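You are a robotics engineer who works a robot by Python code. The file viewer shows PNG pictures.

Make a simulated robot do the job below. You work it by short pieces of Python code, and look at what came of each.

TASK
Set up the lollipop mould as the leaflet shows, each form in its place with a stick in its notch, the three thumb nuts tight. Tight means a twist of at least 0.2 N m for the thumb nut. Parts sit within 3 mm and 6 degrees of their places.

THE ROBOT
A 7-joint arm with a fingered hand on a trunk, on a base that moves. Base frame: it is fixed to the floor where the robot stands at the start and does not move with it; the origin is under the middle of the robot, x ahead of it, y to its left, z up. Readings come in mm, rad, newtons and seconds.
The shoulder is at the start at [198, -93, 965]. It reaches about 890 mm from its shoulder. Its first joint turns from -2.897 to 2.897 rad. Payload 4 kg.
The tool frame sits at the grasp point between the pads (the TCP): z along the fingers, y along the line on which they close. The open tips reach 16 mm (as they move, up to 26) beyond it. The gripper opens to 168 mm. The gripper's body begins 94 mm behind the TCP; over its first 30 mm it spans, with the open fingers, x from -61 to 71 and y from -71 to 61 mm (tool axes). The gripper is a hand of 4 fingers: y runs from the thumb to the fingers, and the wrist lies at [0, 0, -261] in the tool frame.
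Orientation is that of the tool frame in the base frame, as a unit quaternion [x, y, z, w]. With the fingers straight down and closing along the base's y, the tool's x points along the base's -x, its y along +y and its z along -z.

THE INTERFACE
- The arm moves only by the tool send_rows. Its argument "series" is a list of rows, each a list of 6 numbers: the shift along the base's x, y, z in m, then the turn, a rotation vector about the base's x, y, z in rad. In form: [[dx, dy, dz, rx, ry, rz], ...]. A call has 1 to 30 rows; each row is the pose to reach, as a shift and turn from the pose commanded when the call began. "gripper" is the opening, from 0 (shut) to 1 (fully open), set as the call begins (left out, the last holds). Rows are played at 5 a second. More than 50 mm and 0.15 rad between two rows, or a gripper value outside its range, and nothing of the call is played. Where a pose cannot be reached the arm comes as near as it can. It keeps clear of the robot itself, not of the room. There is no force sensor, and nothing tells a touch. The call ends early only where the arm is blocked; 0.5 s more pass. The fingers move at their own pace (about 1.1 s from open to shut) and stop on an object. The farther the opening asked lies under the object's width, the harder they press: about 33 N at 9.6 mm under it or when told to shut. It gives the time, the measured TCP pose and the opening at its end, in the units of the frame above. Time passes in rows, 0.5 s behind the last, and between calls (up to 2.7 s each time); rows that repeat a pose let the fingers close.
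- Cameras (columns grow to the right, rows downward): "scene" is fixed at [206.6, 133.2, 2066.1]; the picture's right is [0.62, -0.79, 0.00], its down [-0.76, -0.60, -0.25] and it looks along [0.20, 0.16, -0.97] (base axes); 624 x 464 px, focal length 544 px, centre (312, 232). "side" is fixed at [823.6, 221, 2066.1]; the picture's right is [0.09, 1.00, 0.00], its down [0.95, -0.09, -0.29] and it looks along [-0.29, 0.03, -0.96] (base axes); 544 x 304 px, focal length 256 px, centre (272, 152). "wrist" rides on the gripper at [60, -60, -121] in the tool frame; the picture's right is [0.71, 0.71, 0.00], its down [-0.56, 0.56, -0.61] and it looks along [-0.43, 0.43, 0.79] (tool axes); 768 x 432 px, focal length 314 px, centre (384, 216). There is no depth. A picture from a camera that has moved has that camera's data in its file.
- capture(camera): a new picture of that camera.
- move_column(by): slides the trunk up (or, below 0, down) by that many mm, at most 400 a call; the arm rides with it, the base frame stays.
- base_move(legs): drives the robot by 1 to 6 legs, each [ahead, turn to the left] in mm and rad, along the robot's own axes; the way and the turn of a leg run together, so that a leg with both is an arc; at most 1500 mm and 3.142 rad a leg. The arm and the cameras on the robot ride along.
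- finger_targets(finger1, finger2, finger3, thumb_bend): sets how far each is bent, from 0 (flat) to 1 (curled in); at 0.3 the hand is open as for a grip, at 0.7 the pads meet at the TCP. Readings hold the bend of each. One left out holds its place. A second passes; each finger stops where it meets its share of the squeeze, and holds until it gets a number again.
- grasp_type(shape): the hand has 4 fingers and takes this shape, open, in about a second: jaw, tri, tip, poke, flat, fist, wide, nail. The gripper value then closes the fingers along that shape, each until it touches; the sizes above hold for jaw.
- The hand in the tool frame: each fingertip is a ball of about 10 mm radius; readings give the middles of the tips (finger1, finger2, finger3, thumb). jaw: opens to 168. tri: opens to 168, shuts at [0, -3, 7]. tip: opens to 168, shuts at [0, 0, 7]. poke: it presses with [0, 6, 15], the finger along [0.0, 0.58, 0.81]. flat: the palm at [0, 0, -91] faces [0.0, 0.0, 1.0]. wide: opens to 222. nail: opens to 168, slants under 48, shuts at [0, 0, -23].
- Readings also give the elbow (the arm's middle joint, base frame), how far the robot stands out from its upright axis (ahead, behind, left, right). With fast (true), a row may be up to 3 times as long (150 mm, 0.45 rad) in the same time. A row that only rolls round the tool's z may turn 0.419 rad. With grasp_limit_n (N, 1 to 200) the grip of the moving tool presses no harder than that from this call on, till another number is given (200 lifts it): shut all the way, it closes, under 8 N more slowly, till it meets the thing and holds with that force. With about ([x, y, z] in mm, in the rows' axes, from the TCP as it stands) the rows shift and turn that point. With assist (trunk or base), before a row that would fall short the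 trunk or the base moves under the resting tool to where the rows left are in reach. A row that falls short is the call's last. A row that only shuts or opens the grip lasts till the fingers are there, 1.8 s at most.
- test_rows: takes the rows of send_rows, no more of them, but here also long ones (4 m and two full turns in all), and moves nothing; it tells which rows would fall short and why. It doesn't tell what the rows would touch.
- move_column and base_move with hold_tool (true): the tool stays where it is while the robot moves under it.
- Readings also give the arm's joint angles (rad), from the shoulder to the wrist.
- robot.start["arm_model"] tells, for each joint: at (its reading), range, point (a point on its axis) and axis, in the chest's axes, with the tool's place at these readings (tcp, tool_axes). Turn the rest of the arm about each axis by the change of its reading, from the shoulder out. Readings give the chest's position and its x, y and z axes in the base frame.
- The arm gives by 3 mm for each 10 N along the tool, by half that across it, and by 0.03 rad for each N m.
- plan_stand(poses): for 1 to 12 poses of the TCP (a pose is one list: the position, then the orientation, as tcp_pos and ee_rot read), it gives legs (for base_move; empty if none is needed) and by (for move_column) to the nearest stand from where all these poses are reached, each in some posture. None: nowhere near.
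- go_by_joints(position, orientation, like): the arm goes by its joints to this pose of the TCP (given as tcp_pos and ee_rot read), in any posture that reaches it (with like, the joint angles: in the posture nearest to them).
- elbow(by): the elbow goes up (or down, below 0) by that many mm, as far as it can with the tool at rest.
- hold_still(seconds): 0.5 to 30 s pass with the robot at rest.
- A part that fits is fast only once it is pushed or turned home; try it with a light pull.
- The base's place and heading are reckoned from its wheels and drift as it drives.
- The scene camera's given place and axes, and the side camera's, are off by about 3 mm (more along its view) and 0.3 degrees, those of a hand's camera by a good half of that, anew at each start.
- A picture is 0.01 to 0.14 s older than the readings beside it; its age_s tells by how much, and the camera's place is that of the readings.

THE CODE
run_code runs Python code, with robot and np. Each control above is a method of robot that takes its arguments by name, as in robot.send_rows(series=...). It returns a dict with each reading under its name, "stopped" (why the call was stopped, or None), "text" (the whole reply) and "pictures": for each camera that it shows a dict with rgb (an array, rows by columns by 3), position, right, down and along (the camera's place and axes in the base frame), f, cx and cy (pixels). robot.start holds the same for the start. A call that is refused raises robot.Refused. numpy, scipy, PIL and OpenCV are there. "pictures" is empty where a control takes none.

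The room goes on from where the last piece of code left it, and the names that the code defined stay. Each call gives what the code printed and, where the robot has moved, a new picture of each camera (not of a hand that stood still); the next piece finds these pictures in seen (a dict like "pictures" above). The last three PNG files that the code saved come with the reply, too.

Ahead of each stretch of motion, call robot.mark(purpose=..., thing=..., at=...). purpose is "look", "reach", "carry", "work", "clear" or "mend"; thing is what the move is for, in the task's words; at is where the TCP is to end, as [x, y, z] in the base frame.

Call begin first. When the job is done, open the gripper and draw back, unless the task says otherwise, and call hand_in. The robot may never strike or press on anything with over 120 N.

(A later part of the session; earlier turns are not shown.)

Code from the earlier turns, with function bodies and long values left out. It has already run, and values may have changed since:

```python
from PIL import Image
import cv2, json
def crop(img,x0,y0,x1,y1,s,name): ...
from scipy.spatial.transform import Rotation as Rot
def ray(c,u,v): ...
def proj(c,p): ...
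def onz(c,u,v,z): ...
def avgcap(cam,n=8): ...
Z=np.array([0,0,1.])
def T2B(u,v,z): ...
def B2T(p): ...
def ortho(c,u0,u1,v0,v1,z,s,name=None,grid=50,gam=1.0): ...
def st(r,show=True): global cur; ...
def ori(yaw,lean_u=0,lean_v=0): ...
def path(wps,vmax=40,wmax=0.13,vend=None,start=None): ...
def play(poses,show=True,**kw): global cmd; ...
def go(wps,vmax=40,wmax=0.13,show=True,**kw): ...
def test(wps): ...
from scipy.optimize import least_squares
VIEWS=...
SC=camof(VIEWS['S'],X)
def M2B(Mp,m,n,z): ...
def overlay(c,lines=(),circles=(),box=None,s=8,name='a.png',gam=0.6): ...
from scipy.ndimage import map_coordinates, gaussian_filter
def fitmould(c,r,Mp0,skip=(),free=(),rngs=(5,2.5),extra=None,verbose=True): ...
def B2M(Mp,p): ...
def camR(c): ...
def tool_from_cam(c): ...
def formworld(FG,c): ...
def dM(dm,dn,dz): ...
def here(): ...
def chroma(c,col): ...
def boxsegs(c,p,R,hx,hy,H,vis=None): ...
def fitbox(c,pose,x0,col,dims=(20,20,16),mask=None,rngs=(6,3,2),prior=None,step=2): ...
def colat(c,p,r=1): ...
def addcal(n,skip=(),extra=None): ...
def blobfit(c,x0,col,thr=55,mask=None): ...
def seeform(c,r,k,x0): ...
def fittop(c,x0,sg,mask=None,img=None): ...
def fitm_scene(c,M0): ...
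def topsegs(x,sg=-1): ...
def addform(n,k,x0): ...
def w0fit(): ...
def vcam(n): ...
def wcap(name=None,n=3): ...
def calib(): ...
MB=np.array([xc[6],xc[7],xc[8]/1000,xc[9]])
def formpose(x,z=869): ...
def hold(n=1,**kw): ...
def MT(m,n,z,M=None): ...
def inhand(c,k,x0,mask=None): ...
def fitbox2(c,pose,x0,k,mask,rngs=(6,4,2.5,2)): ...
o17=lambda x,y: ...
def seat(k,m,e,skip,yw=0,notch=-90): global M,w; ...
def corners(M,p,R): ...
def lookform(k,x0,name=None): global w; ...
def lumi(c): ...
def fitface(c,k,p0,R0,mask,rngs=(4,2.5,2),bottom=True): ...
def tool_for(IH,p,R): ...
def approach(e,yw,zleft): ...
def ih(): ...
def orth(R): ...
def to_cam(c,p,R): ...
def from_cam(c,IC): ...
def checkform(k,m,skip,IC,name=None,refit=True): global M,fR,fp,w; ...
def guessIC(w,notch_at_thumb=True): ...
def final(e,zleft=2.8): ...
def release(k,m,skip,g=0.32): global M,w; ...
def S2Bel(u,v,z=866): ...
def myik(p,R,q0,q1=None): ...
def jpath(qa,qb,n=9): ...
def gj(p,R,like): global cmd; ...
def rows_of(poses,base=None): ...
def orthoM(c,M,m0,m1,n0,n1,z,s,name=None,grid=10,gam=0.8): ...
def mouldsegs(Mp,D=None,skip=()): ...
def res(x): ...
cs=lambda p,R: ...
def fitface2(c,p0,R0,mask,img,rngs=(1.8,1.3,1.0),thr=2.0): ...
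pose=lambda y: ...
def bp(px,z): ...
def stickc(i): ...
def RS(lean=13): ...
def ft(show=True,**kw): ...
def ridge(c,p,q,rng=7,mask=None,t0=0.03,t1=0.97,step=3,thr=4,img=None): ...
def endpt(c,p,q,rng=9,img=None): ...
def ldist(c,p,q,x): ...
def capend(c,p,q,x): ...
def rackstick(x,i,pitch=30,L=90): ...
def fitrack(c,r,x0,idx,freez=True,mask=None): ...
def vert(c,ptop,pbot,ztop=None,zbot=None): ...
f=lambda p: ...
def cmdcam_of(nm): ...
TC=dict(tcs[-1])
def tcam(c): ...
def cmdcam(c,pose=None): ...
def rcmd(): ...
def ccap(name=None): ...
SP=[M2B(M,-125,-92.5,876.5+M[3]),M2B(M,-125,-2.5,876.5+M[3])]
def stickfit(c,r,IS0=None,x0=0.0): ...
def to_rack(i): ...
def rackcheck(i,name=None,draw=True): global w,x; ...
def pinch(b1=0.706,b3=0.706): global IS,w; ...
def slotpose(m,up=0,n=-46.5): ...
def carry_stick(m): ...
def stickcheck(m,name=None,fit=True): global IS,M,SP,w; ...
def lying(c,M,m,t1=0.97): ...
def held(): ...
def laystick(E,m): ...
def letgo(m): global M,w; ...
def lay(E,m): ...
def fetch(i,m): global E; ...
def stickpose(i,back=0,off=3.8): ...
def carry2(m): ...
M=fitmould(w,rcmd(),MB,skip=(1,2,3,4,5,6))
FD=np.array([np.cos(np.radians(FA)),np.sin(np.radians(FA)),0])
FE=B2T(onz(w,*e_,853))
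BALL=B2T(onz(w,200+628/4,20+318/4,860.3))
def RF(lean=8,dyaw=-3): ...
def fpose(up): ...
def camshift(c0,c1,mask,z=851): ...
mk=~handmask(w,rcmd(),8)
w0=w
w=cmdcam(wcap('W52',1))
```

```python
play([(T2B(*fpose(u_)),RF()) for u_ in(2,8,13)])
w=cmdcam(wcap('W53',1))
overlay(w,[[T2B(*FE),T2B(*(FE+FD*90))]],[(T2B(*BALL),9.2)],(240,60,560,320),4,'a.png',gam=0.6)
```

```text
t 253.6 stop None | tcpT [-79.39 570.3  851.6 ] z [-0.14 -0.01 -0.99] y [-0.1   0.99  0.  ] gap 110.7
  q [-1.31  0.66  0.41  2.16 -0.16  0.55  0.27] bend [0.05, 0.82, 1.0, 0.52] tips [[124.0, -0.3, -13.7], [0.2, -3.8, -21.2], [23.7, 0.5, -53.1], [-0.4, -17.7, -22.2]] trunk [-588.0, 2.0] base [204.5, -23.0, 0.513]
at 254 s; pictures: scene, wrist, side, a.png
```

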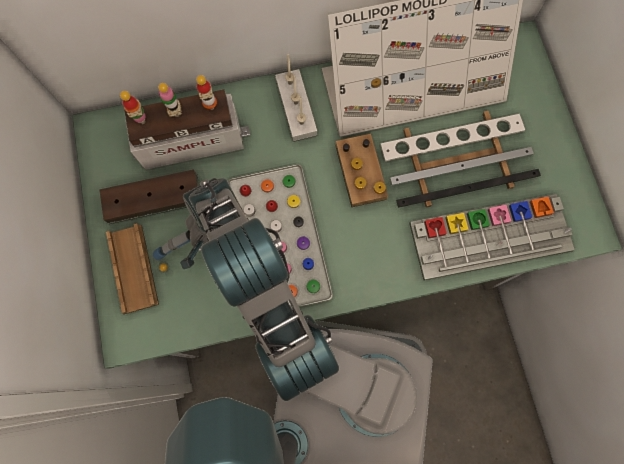

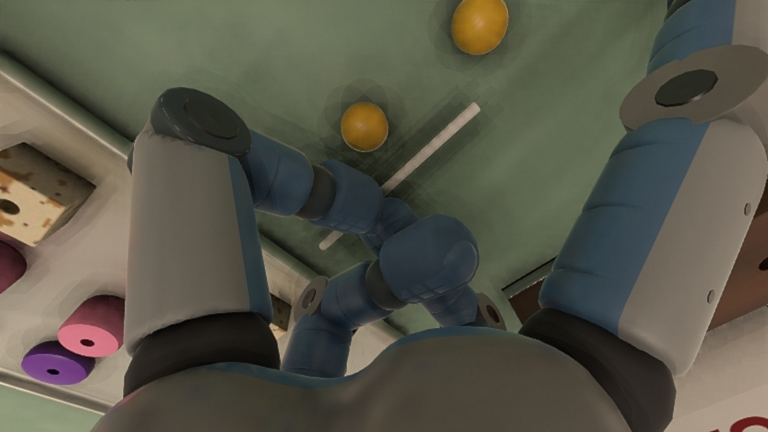

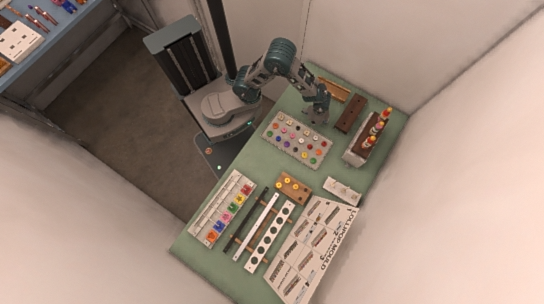

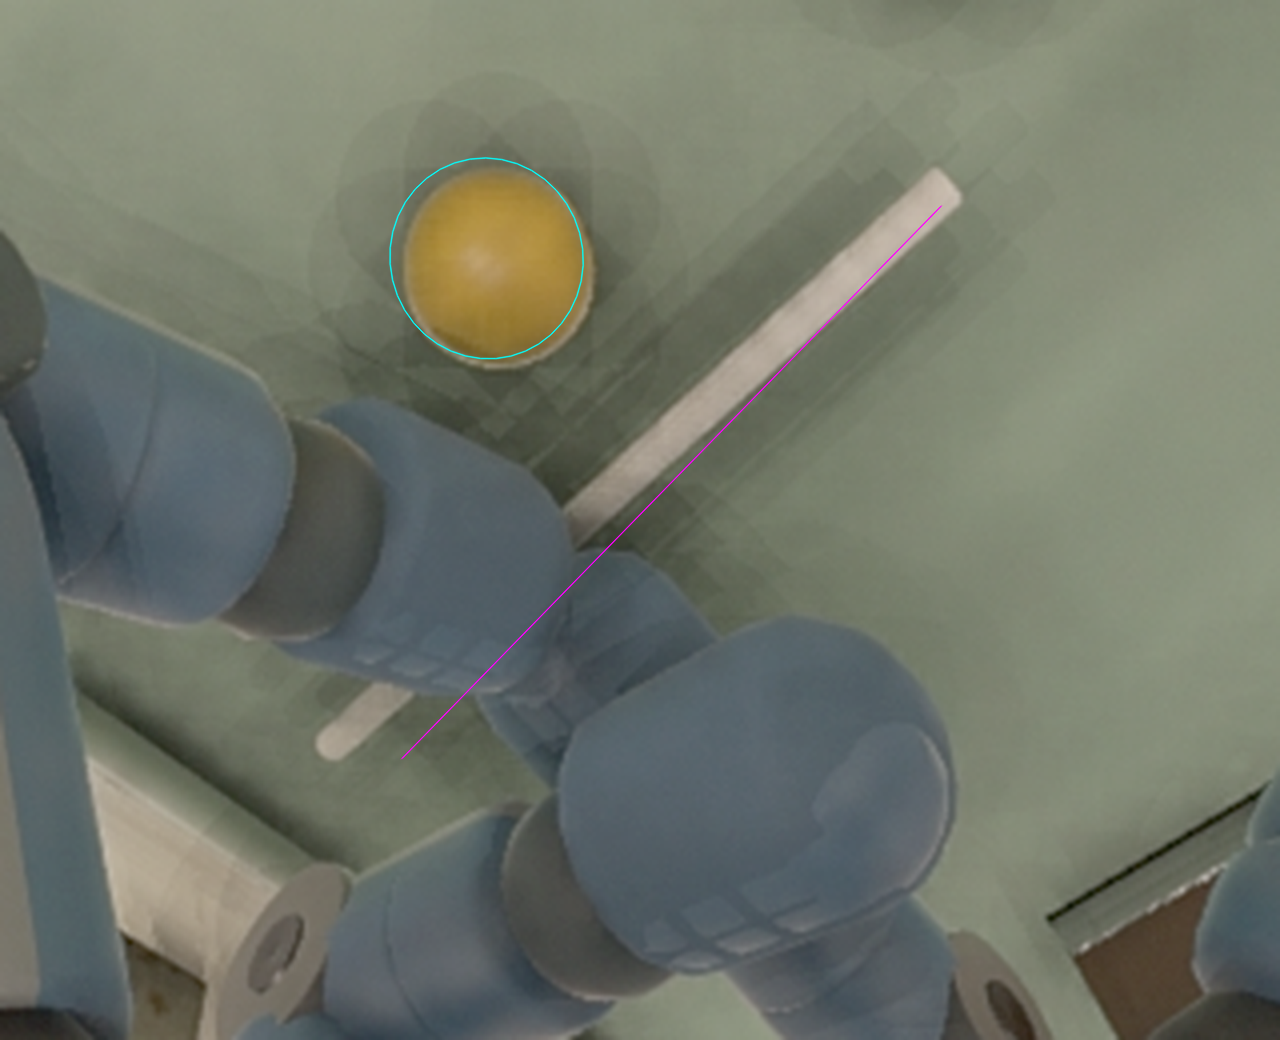

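```python
def nailfit(c,P,y0):
    wt=tcam(c);P=[a.copy() for a in P]
    def plane(px_): o,d=ray(wt,*px_);return o+d*(y0-o[1])/d[1]
    for rg in (6,2.5):
        D=ridge(wt,P[0],P[1],rg,None,0.02,0.42,2,thr=2)+ridge(wt,P[0],P[1],rg,None,0.84,0.98,1.5,thr=2)
        Q=np.array([plane(d[1]) for d in D])
        so=least_squares(lambda a:Q[:,2]-a[0]-a[1]*Q[:,0],[np.median(Q[:,2]),0],loss='cauchy',f_scale=0.2);a=so.x
        P=[np.array([p[0],y0,a[0]+a[1]*p[0]]) for p in P]
    out=[];f=lambda x:np.array([x,y0,a[0]+a[1]*x])
    for A,B in((P[1],P[0]),(P[0],P[1])):
        e_,s_=endpt(wt,A,B,7)
        xx=least_squares(lambda x:capend(wt,A,f(x[0]),e_),[B[0]]).x[0];out.append(f(xx));print('end',f(xx),round(s_,1),end=' ')
    print('len',round(np.linalg.norm(out[1]-out[0]),1),'n',len(D),'med',np.median(np.abs(so.fun)).round(2),'width',np.median([d[2] for d in D[:20]]).round(2),np.median([d[2] for d in D[-6:]]).round(2))
    return out
wt=tcam(w);y0=-10.7
def pl(px_): o,d=ray(wt,*px_);return o+d*(y0-o[1])/d[1]
NS=[pl((240+947/4,60+183/4)),pl((240+325/4,60+750/4))];print(NS)
for yy in(-9.7,-11.7,-10.7): NS=nailfit(w,NS,yy)
```

```text
[array([ 55.68, -10.7 ,  -4.43]), array([-35.45, -10.7 , -12.86])]
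end [55.8 -9.7 -2.6] 33.0 end [-36.55  -9.7  -11.14] 28.3 len 92.8 n 60 med 0.07 width 4.12 4.04
end [ 55.94 -11.7   -7.08] 33.1 end [-32.94 -11.7  -15.24] 28.5 len 89.3 n 63 med 0.05 width 3.96 3.35
end [ 55.87 -10.7   -4.84] 32.9 end [-34.73 -10.7  -13.2 ] 28.3 len 91.0 n 60 med 0.06 width 4.05 4.01
at 254 s; pictures: none, as the robot has not moved
```

```python
v=VIEWS['W52'];c=cmdcam(vcam('W52'),v['cmd'])
for p in((937,180),(335,785)):
    for z in(852.5,853.5):
        P=onz(c,240+p[0]/4,60+p[1]/4,z);print(z,v['cmd'][1].T@(P-v['cmd'][0]))
w=cmdcam(wcap('W54',1));_=nailfit(w,NS,-10.7);print(cur['time'])
im=(255*np.clip(w['rgb']/150.,0,1)**0.6).astype(np.uint8);crop(im,310,150,430,270,9,'a.png')
```

```text
852.5 [ 55.31 -13.04  -7.74]
853.5 [ 55.34 -13.48  -8.74]
852.5 [-32.69  -9.97 -20.1 ]
853.5 [-31.88 -10.44 -21.  ]
end [ 55.88 -10.7   -4.84] 33.5 end [-34.74 -10.7  -13.18] 28.8 len 91.0 n 61 med 0.06 width 4.04 3.92
253.6
at 254 s; pictures: a.png
```

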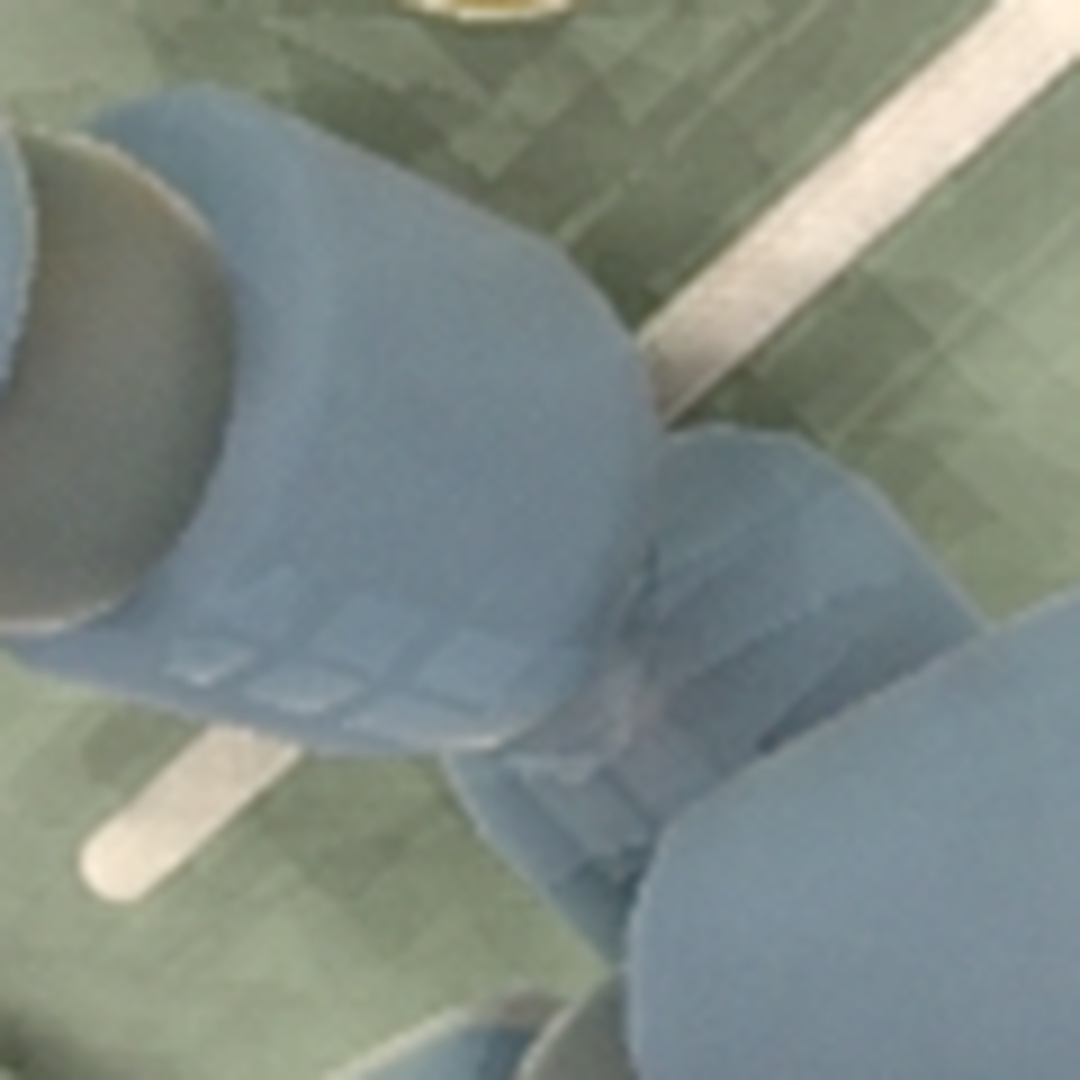

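```python
play([(T2B(*fpose(u_)),RF()) for u_ in(18,25,32,37)])
w=cmdcam(wcap('W55',1));_=nailfit(w,NS,-10.7)
overlay(w,[],[],(240,60,560,320),4,'a.png',gam=0.6)
```

```text
t 254.8 stop None | tcpT [-77.82 571.21 874.9 ] z [-0.14 -0.01 -0.99] y [-0.1   0.99  0.  ] gap 110.7
  q [-1.31  0.65  0.34  2.15 -0.16  0.62  0.28] bend [0.05, 0.82, 1.0, 0.52] tips [[124.0, -0.3, -13.7], [0.2, -3.8, -21.2], [23.7, 0.5, -53.1], [-0.4, -17.7, -22.2]] trunk [-588.0, 2.0] base [204.5, -23.0, 0.513]
end [ 55.9  -10.7   -4.65] 39.2 end [-35.15 -10.7  -11.28] 43.0 len 91.3 n 58 med 0.06 width 4.15 4.17
at 255 s; pictures: scene, wrist, side, a.png
```

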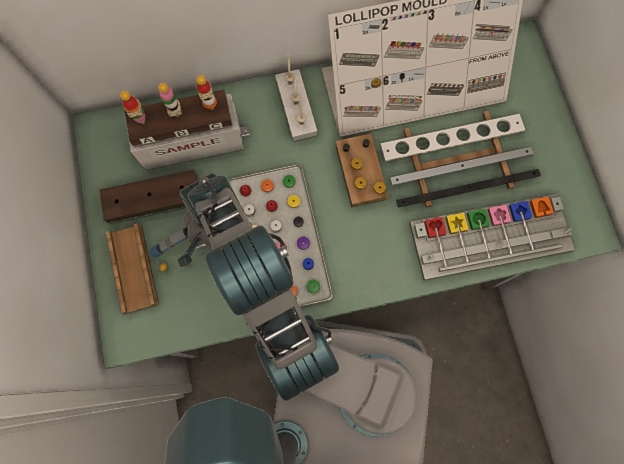

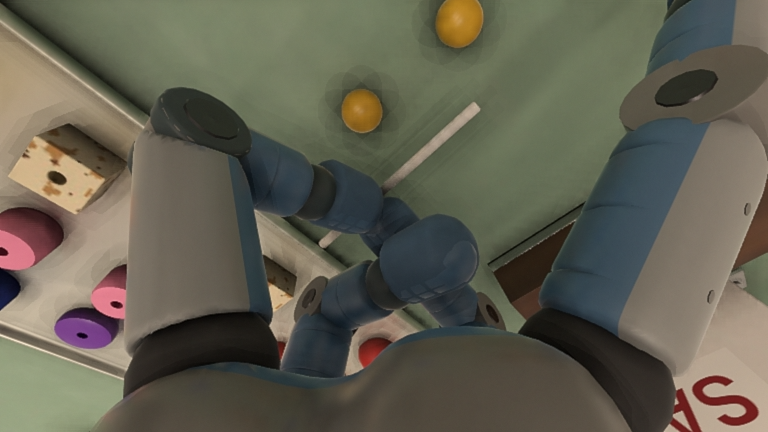

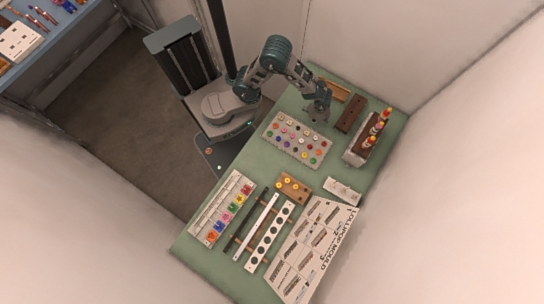

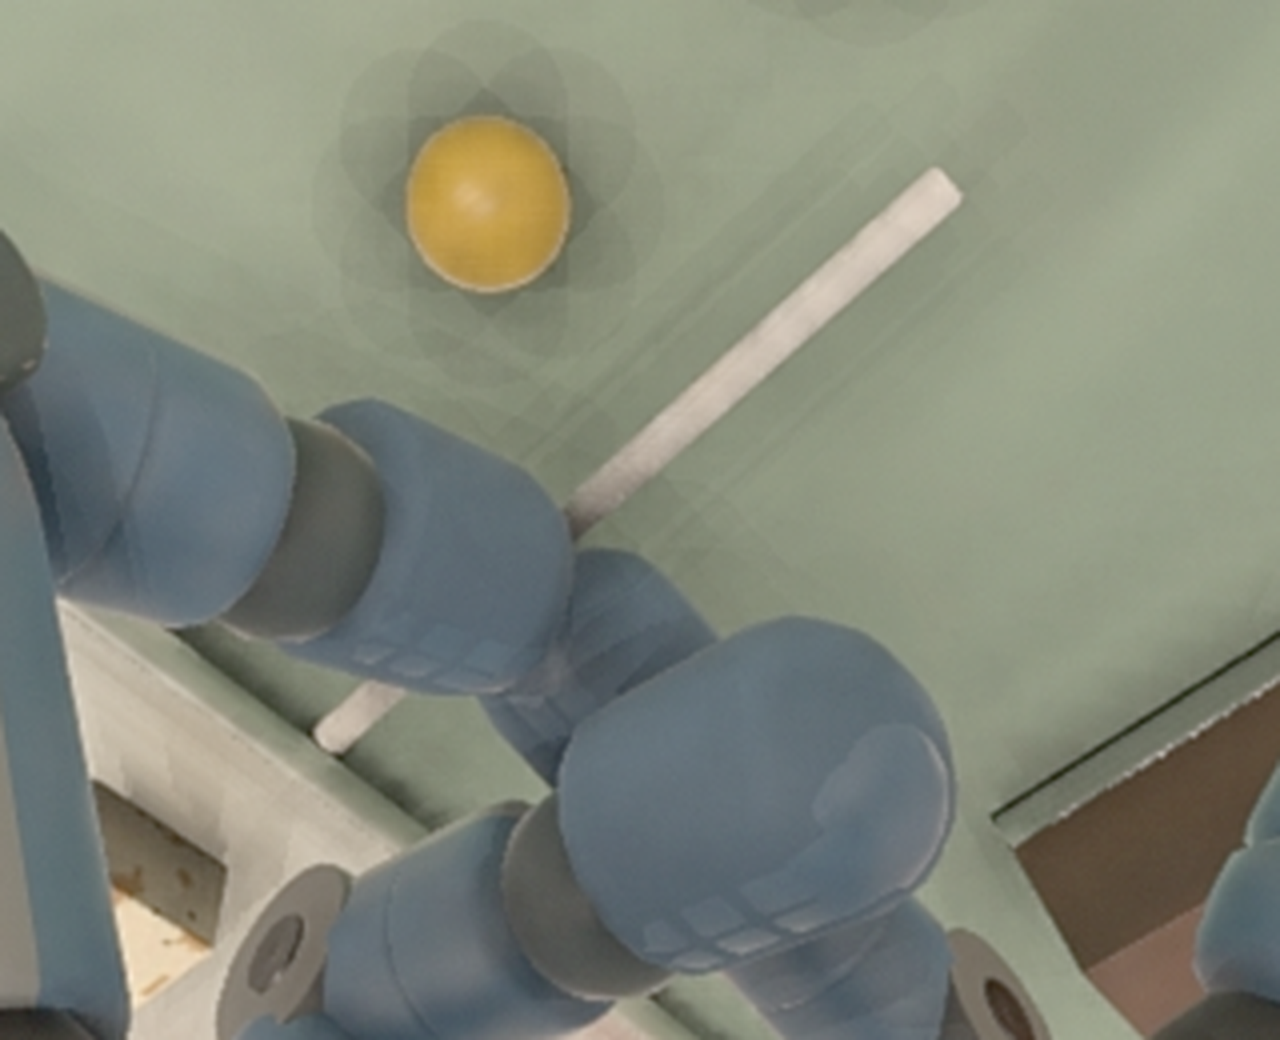

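```python
def widths(c,A,B):
    wt=tcam(c);D=ridge(wt,A,B,3,None,0.04,0.40,1,thr=2);W=np.array([d[2] for d in D]);return np.median(W[:len(W)//2]).round(3),np.median(W[len(W)//2:]).round(3)
print('table',widths(vcam('W52'),np.array([55.3,-13.04,-7.74]),np.array([-32.7,-9.97,-20.1])))
print('W51',widths(vcam('W51'),*[VIEWS['W51']['cmd'][1].T@(onz(cmdcam(vcam('W51'),VIEWS['W51']['cmd']),240+p[0]/4,60+p[1]/4,853)-VIEWS['W51']['cmd'][0]) for p in((975,222),(378,815))]))
print('W53',widths(vcam('W53'),np.array([55.9,-10.7,-4.84]),np.array([-34.7,-10.7,-13.2])))
print('W55',widths(vcam('W55'),np.array([55.9,-10.7,-4.65]),np.array([-35.15,-10.7,-11.28])))
sc=avgcap('scene',2);sd=avgcap('side',2);crop(sc['rgb'],150,190,270,300,9,'a.png');crop(sd['rgb'],285,75,355,145,14,'b.png')
```

```text
table (np.float64(3.211), np.float64(3.277))
W51 (np.float64(3.394), np.float64(3.371))
W53 (np.float64(4.047), np.float64(4.05))
W55 (np.float64(4.159), np.float64(4.119))
at 255 s; pictures: a.png, b.png
```

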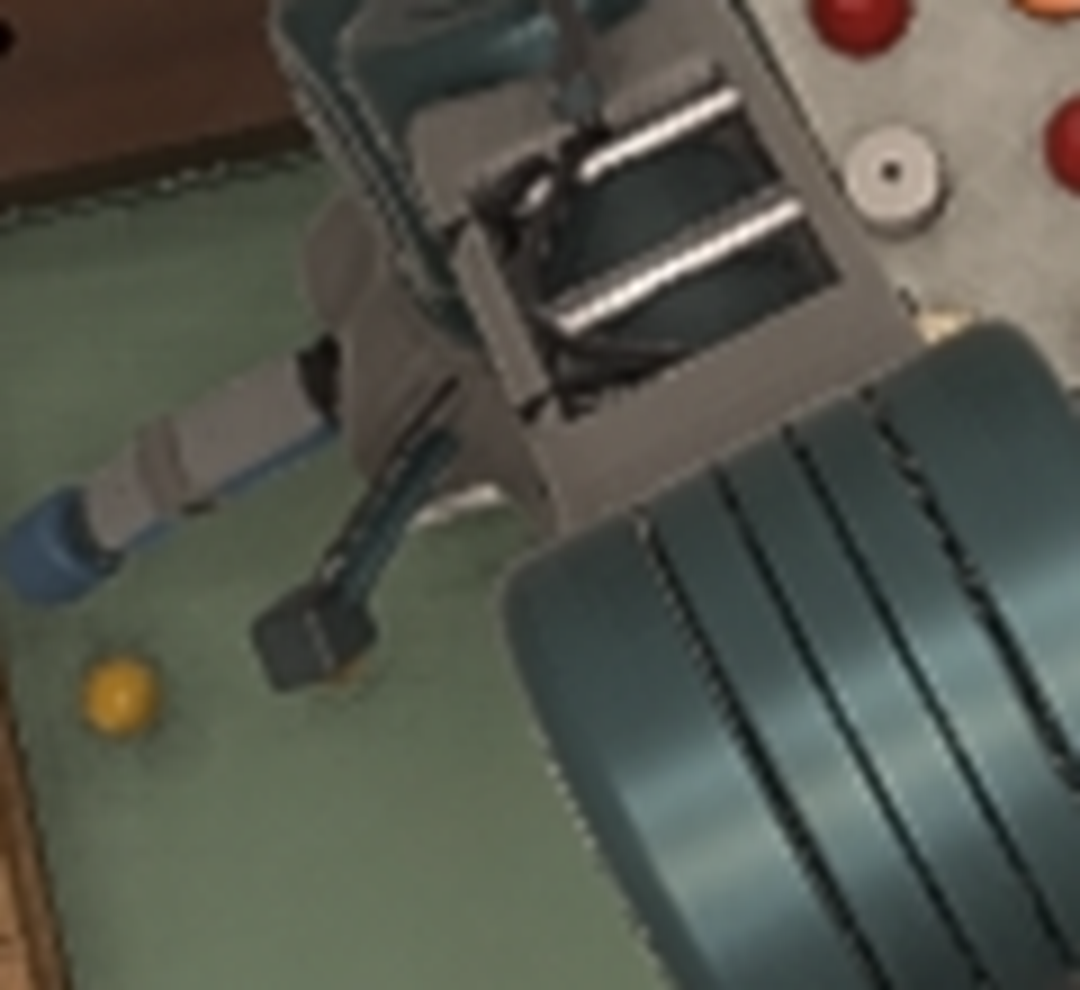

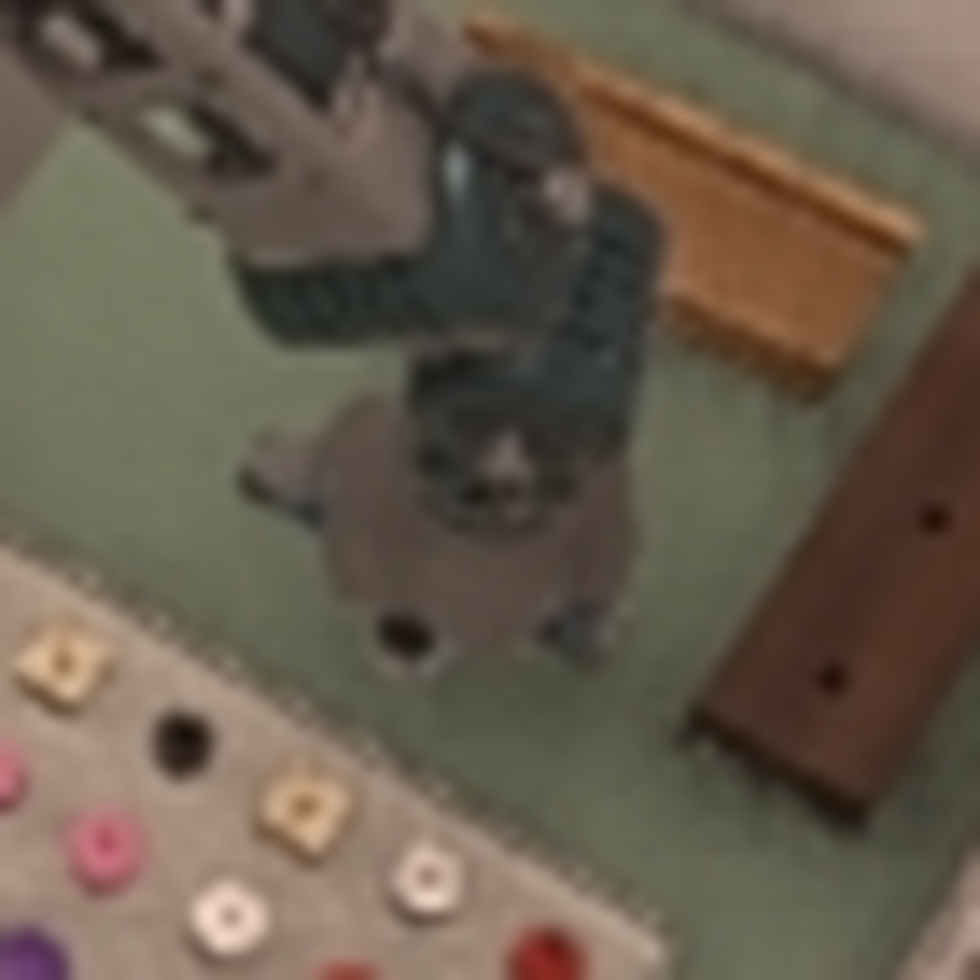

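```python
for nm in('W38','W39'):
    P=stickfit(vcam(nm),None);print(nm,widths(vcam(nm),P[0],P[1]))
# precise widths by integrating a colour contrast across the stick
def width2(c,A,B,t0,t1):
    wt=tcam(c);lin=(c['rgb']/255.)**2.2;a,b=proj(wt,A),proj(wt,B);d=(b-a)/np.linalg.norm(b-a);n=np.array([-d[1],d[0]]);out=[]
    img=(c['rgb'].astype(float))@[0.299,0.587,0.114]
    for t in np.linspace(t0,t1,25):
        P=A+(B-A)*t;x=proj(wt,P);s=np.arange(-12,12.01,0.1);pr=0
        for o in(-1,0,1):
            xy=x+s[:,None]*n+o*d-0.5;pr=pr+map_coordinates(img,[xy[:,1],xy[:,0]],order=1)/3
        g=np.gradient(gaussian_filter(pr,3));i,j=np.argmax(g[:120]),120+np.argmin(g[120:])
        # true silhouette half-width of a radius-2 rod at P
        ax=(B-A)/np.linalg.norm(B-A);v=P-wt['position'];e=np.cross(ax,v);e/=np.linalg.norm(e)
        out.append((s[j]-s[i])/abs((proj(wt,P+2*e)-proj(wt,P-2*e))@n)*4)
    return np.median(out).round(3)
for nm in('W38','W39'):
    P=stickfit(vcam(nm),None);print(nm,width2(vcam(nm),P[0],P[1],0.03,0.15),width2(vcam(nm),P[0],P[1],0.2,0.35),width2(vcam(nm),P[0],P[1],0.8,0.95))
for nm,A,B in(('W53',[55.9,-10.7,-4.84],[-34.7,-10.7,-13.2]),('W55',[55.9,-10.7,-4.65],[-35.15,-10.7,-11.28])):
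    A,B=np.array(A),np.array(B);print(nm,width2(vcam(nm),A,B,0.03,0.15),width2(vcam(nm),A,B,0.25,0.42),width2(vcam(nm),A,B,0.9,0.97))
```

```text
end [  0.   -46.48   2.95] 31.6 end [ 0.   42.97  3.14] 20.8 len 89.5 n 48 med 0.04
W38 (np.float64(4.015), np.float64(3.967))
end [  0.   -46.55   1.6 ] 38.1 end [ 0.   43.2   2.16] 56.8 len 89.7 n 49 med 0.1
W39 (np.float64(3.708), np.float64(3.506))
end [  0.   -46.48   2.95] 31.6 end [ 0.   42.97  3.14] 20.8 len 89.5 n 48 med 0.04
W38 4.033 4.027 4.089
end [  0.   -46.55   1.6 ] 38.1 end [ 0.   43.2   2.16] 56.8 len 89.7 n 49 med 0.1
W39 3.869 3.721 4.255
W53 4.054 4.052 4.025
W55 4.208 4.164 4.163
at 255 s; pictures: none, as the robot has not moved
```

```python
def RN(yaw,lean):
    R=ori(yaw);return Rot.from_rotvec(R[:,1]*np.radians(lean)).as_matrix()@R
go([((-80,592,868),RN(135,7)),((-80,604,866),RN(172,6))],vmax=10,wmax=0.085)
w=cmdcam(wcap('W56',1));_=nailfit(w,NS,-10.7)
overlay(w,[],[],(240,60,560,320),4,'a.png',gam=0.6)
```

```text
t 259.0 stop None | tcpT [-79.44 603.53 863.9 ] z [-0.01 -0.1  -0.99] y [-0.99  0.14 -0.  ] gap 110.7
  q [-1.13  0.35  0.5   1.92 -0.08  0.81 -0.96] bend [0.05, 0.82, 1.0, 0.52] tips [[124.0, -0.3, -13.7], [0.2, -3.8, -21.2], [23.7, 0.5, -53.1], [-0.4, -17.7, -22.2]] trunk [-588.0, 2.0] base [204.5, -23.0, 0.513]
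end [ 55.91 -10.7   -3.77] 45.3 end [-35.12 -10.7  -11.58] 25.8 len 91.4 n 56 med 0.05 width 4.18 4.19
at 259 s; pictures: scene, wrist, side, a.png
```

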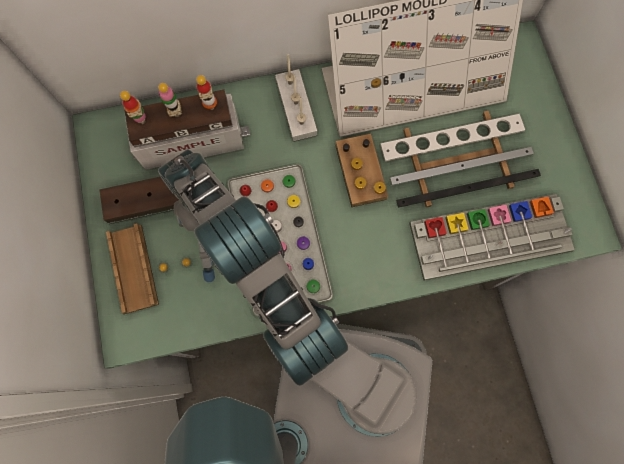

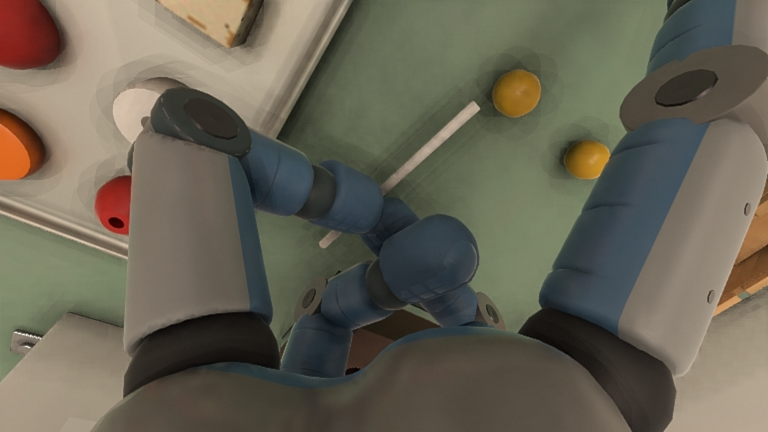

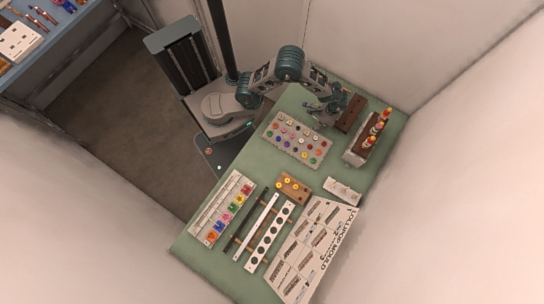

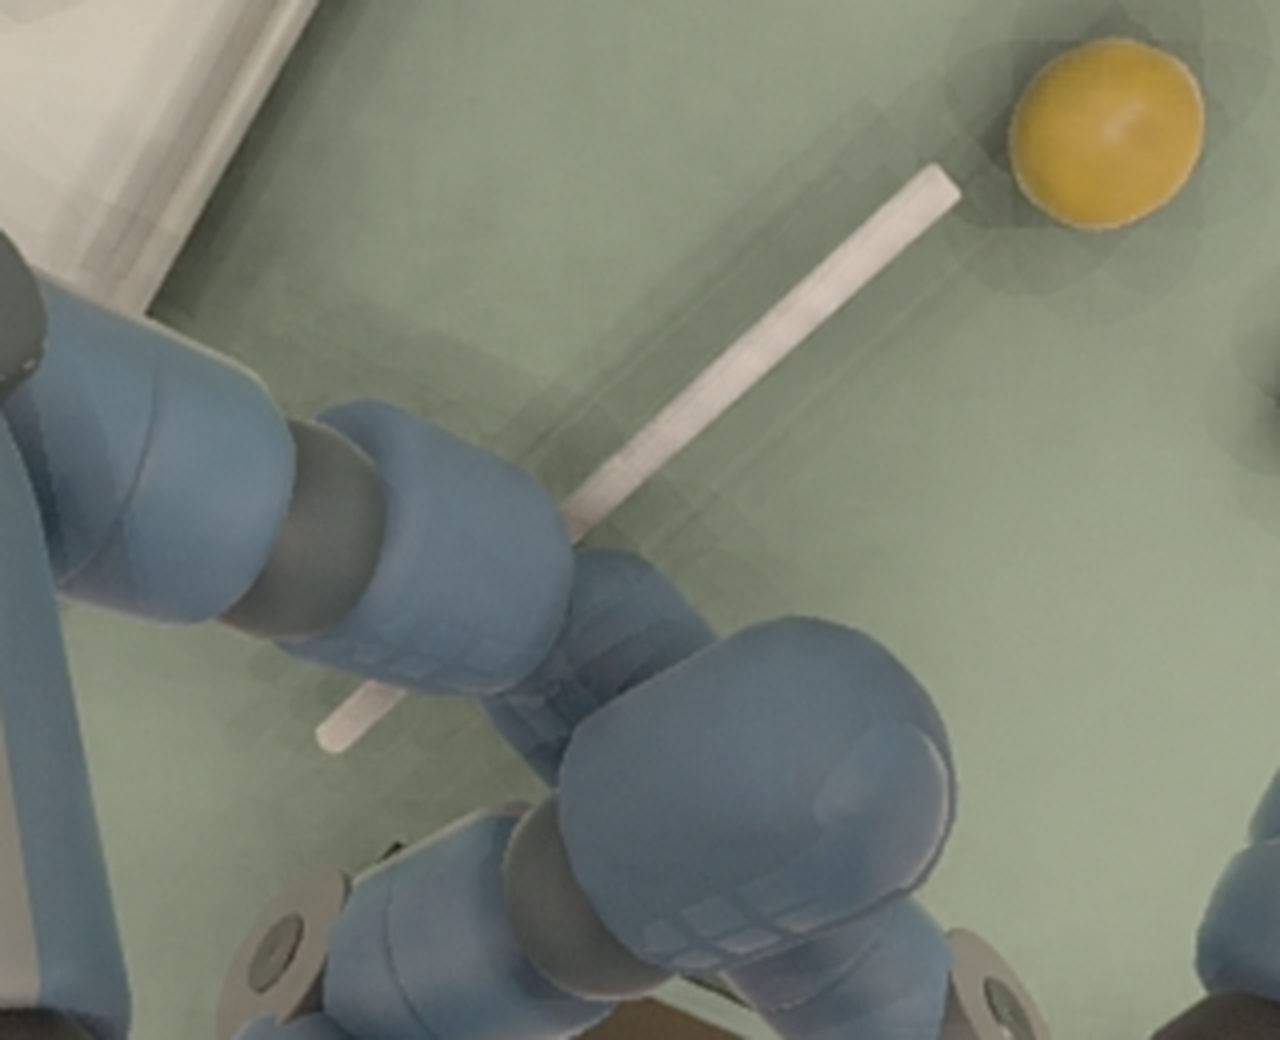

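```python
w=ccap('W56')
im=ortho(w,-125,-25,510,640,851,9)
g=im.astype(float).mean(2);g=gaussian_filter(g,2);bg=gaussian_filter(np.clip(g,np.percentile(g,30),np.percentile(g,85)),90)
out=np.clip((g/bg-0.80)/0.32,0,1)*255;out=np.repeat(out[...,None],3,2).astype(np.uint8)
for u_ in range(-120,-25,10): cv2.line(out,((u_+125)*9,0),((u_+125)*9,14),(255,255,0),1);cv2.putText(out,str(u_),((u_+125)*9+2,26),0,0.45,(255,0,0),1)
for v_ in range(510,640,10): cv2.line(out,(0,(640-v_)*9),(14,(640-v_)*9),(255,255,0),1);cv2.putText(out,str(v_),(16,(640-v_)*9),0,0.45,(255,0,0),1)
Image.fromarray(out).save('a.png')
for p in ([56,-11.9,-6.5],[-32.9,-11.9,-14.1]): print(B2T(cmd[0]+cmd[1]@p))
```

```text
[-75.87 547.87 878.32]
[-63.46 636.2  876.58]
at 259 s; pictures: a.png
```

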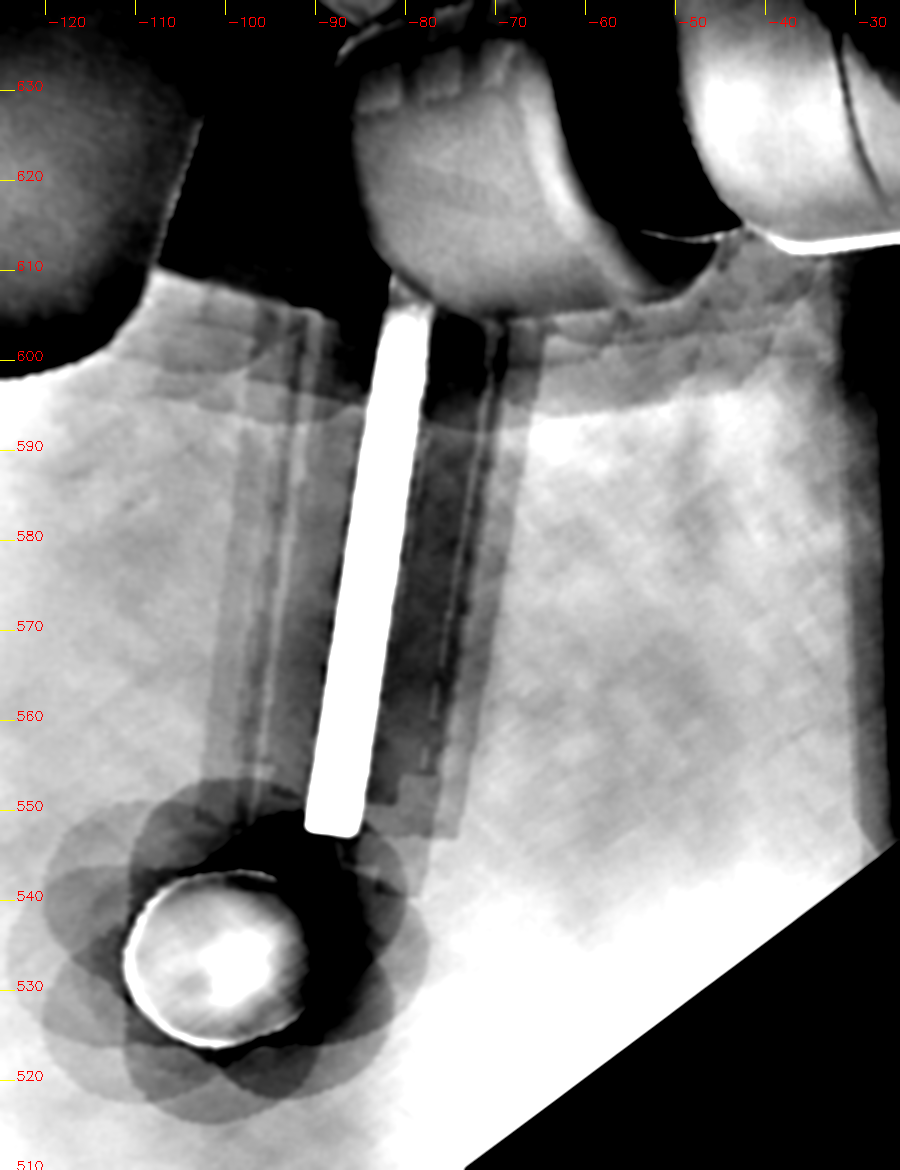

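```python
sc=avgcap('scene',6);S2=dict(SC,rgb=sc['rgb'])
off=T2B(-6.5,2,0)
SPn=[cmd[0]+cmd[1]@p+off for p in (np.array([56,-11.9,-6.5]),np.array([-32.9,-11.9,-14.1]))]
overlay(S2,[SPn],[],(180,200,260,290),13,'a.png',gam=0.7)
```

```text
at 259 s; pictures: a.png
```

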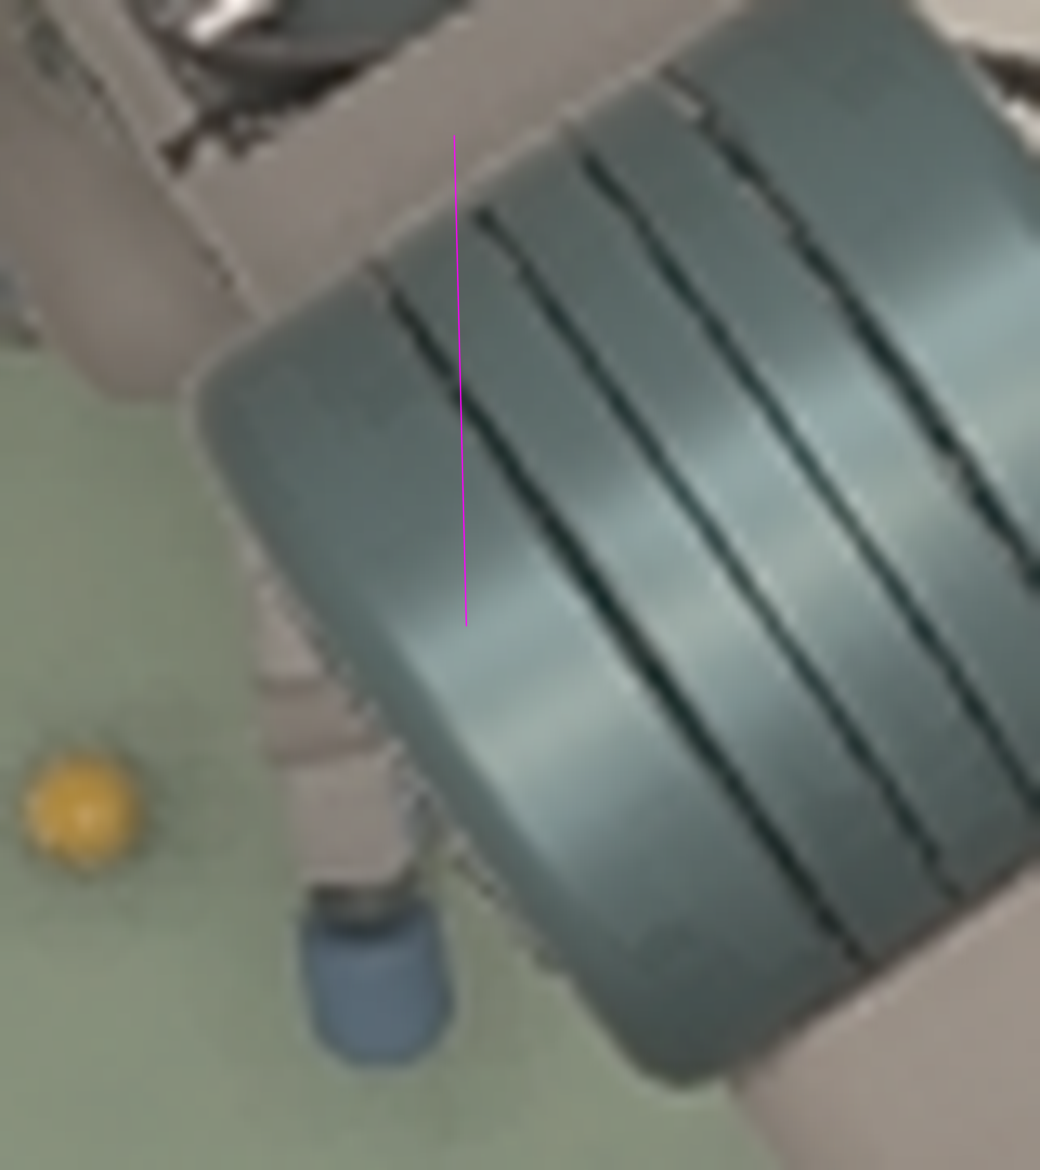

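```python
NS=[np.array([56,-13.2,-9.4]),np.array([-32.9,-11.9,-14.1])]
def nailpose(NS,up,m=125,n=-47.0,Mm=None):
    Mm=MB if Mm is None else Mm
    d=NS[0]-NS[1];d/=np.linalg.norm(d);zz=np.array([0,0,1.]);zz=zz-d*(zz@d);zz/=np.linalg.norm(zz);A=np.stack([d,np.cross(zz,d),zz],1)
    dn=M2B(Mm,0,-1,0)-M2B(Mm,0,0,0);B=np.stack([dn,np.cross(-Z,dn),-Z],1);R=B@A.T
    return B2T(M2B(Mm,m,n,876+Mm[3]+up)-R@((NS[0]+NS[1])/2)),R
MC=np.array([543.7,485.7,np.radians(-1.3),0.8])
hv,RP=nailpose(NS,13,Mm=MC);print(hv,B2T(RP[:,2]),B2T(RP[:,1]))
robot.mark(purpose='carry',thing='fallen stick',at=T2B(*nailpose(NS,1,Mm=MC)[0]).round().tolist())
wp=[(here()+[2,0,25],cmd[1]),((-35,600,925),RN(174,5)),((190,585,940),RN(176,4)),((470,545,940),RP),(hv+[-50,32,56],RP),(hv+[-4,3,24],RP),(hv+[0,0,4],RP)]
test(wp+[(hv-[0,0,13],RP)])
play(path(wp,42,0.1)+[(T2B(*hv),RP)])
def nailcheck():
    global w,M,NS,SP
    w=ccap();M=fitmould(w,rcmd(),MC,skip=(1,2,3,4,5,6))
    P=nailfit(w,[TC['position']+(p-TC['position'])*(-10.7-TC['position'][1])/(p[1]-TC['position'][1]) for p in NS],-10.7)
    NS=[TC['position']+(p-TC['position'])*(q[1]-TC['position'][1])/(p[1]-TC['position'][1]) for p,q in zip(P,NS)]
    SP=[cmd[0]+cmd[1]@p for p in NS];E=np.array([B2M(M,p)-[125,0,876] for p in SP]);print(E)
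    overlay(w,[s[:2] for s in mouldsegs(M)]+[SP],[],(260,50,560,300),4.5);return E
E=nailcheck()
```

```text
[655.48 447.25 877.45] [-0.   -0.05 -1.  ] [-1.    0.04 -0.  ]
every row is in reach
fingertips at the last pose, as now bent (base frame): [[708.0, -166.0, 885.0], [794.0, -76.0, 884.0], [776.0, -90.0, 918.0], [804.0, -85.0, 886.0]]
t 264.1 stop None | tcpT [655.73 446.14 878.3 ] z [-0.   -0.05 -1.  ] y [-1.    0.04 -0.  ] gap 110.7
  q [ 0.25  0.54  0.54  1.79  0.07  0.83 -2.74] bend [0.05, 0.82, 1.0, 0.52] tips [[124.0, -0.3, -13.7], [0.2, -3.8, -21.2], [23.7, 0.5, -53.1], [-0.4, -17.7, -22.2]] trunk [-588.0, 2.0] base [204.5, -23.0, 0.513]
mould [543.23 487.97] deg -1.19 dz -0.19 {} n 266 med 0.21
end [ 55.27 -10.7   -2.83] 6.8 end [-35.68 -10.7  -11.54] 43.0 len 91.4 n 59 med 0.19 width 4.02 4.32
[[  0.35 -93.53  13.08]
 [  0.52  -4.39  13.93]]
at 264 s; pictures: scene, wrist, side, a.png
```

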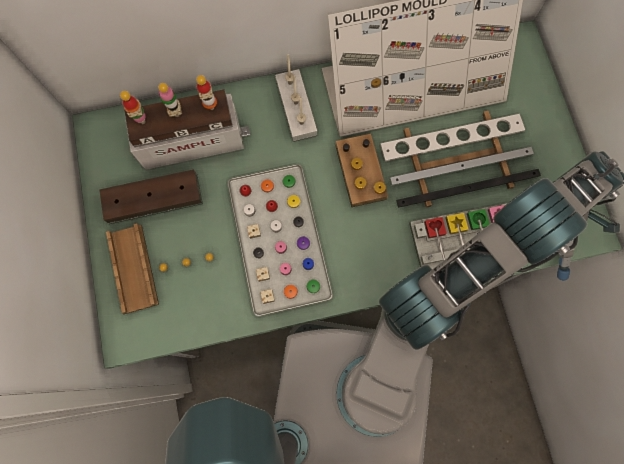

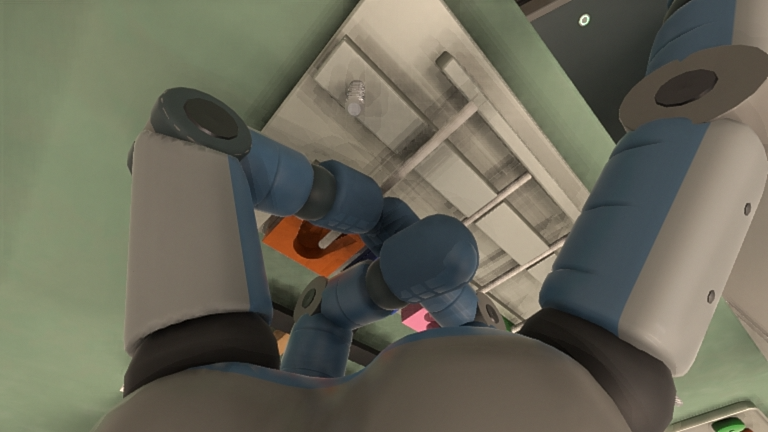

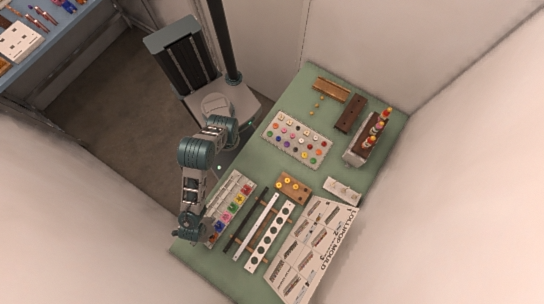

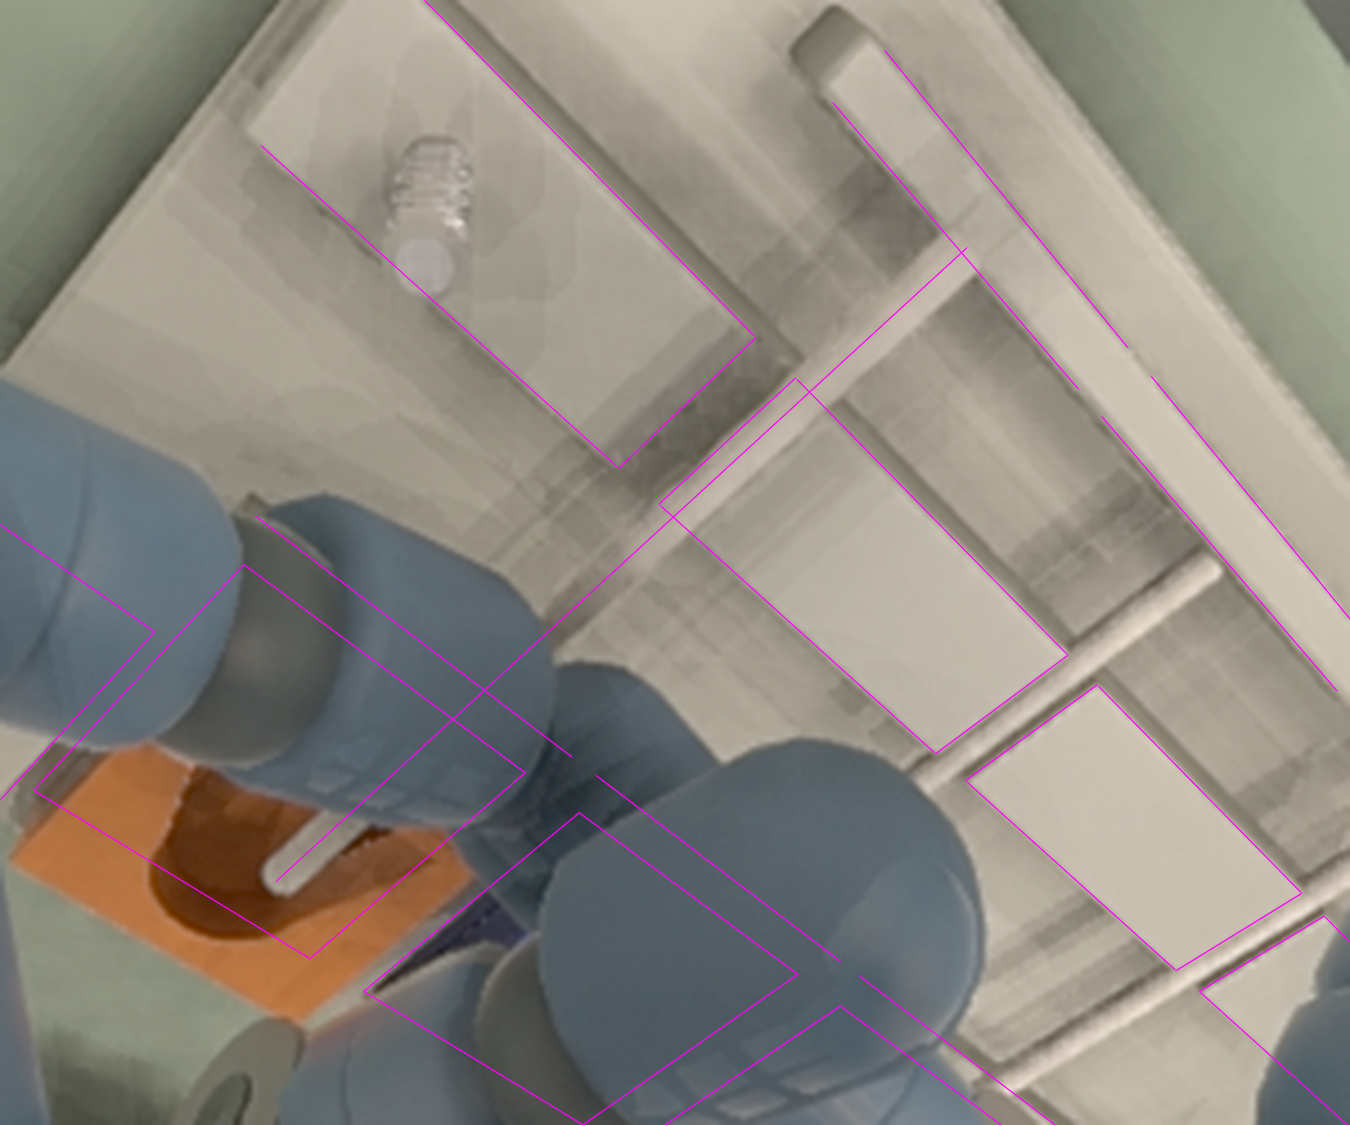

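```python
h=here()+dM(-0.4,3.0,0)
play([(T2B(*(h+[0,0,d])),cmd[1]) for d in(-2.5,-7,-10.3)])
E=nailcheck()
```

```text
t 265.0 stop None | tcpT [655.3  450.73 866.5 ] z [ 0.   -0.05 -1.  ] y [-1.    0.04 -0.  ] gap 110.7
  q [ 0.25  0.53  0.57  1.79  0.07  0.81 -2.73] bend [0.05, 0.82, 1.0, 0.52] tips [[124.0, -0.3, -13.7], [0.2, -3.8, -21.2], [23.7, 0.5, -53.1], [-0.4, -17.7, -22.2]] trunk [-588.0, 2.0] base [204.5, -23.0, 0.513]
mould [543.29 487.05] deg -1.13 dz -0.38 {} n 351 med 0.26
end [ 55.54 -10.7   -4.13] 38.7 end [-36.   -10.7  -11.19] 36.4 len 91.8 n 59 med 0.21 width 3.25 4.31
[[ -0.23 -89.95   4.21]
 [  0.05  -0.31   3.45]]
at 265 s; pictures: scene, wrist, side, a.png
```

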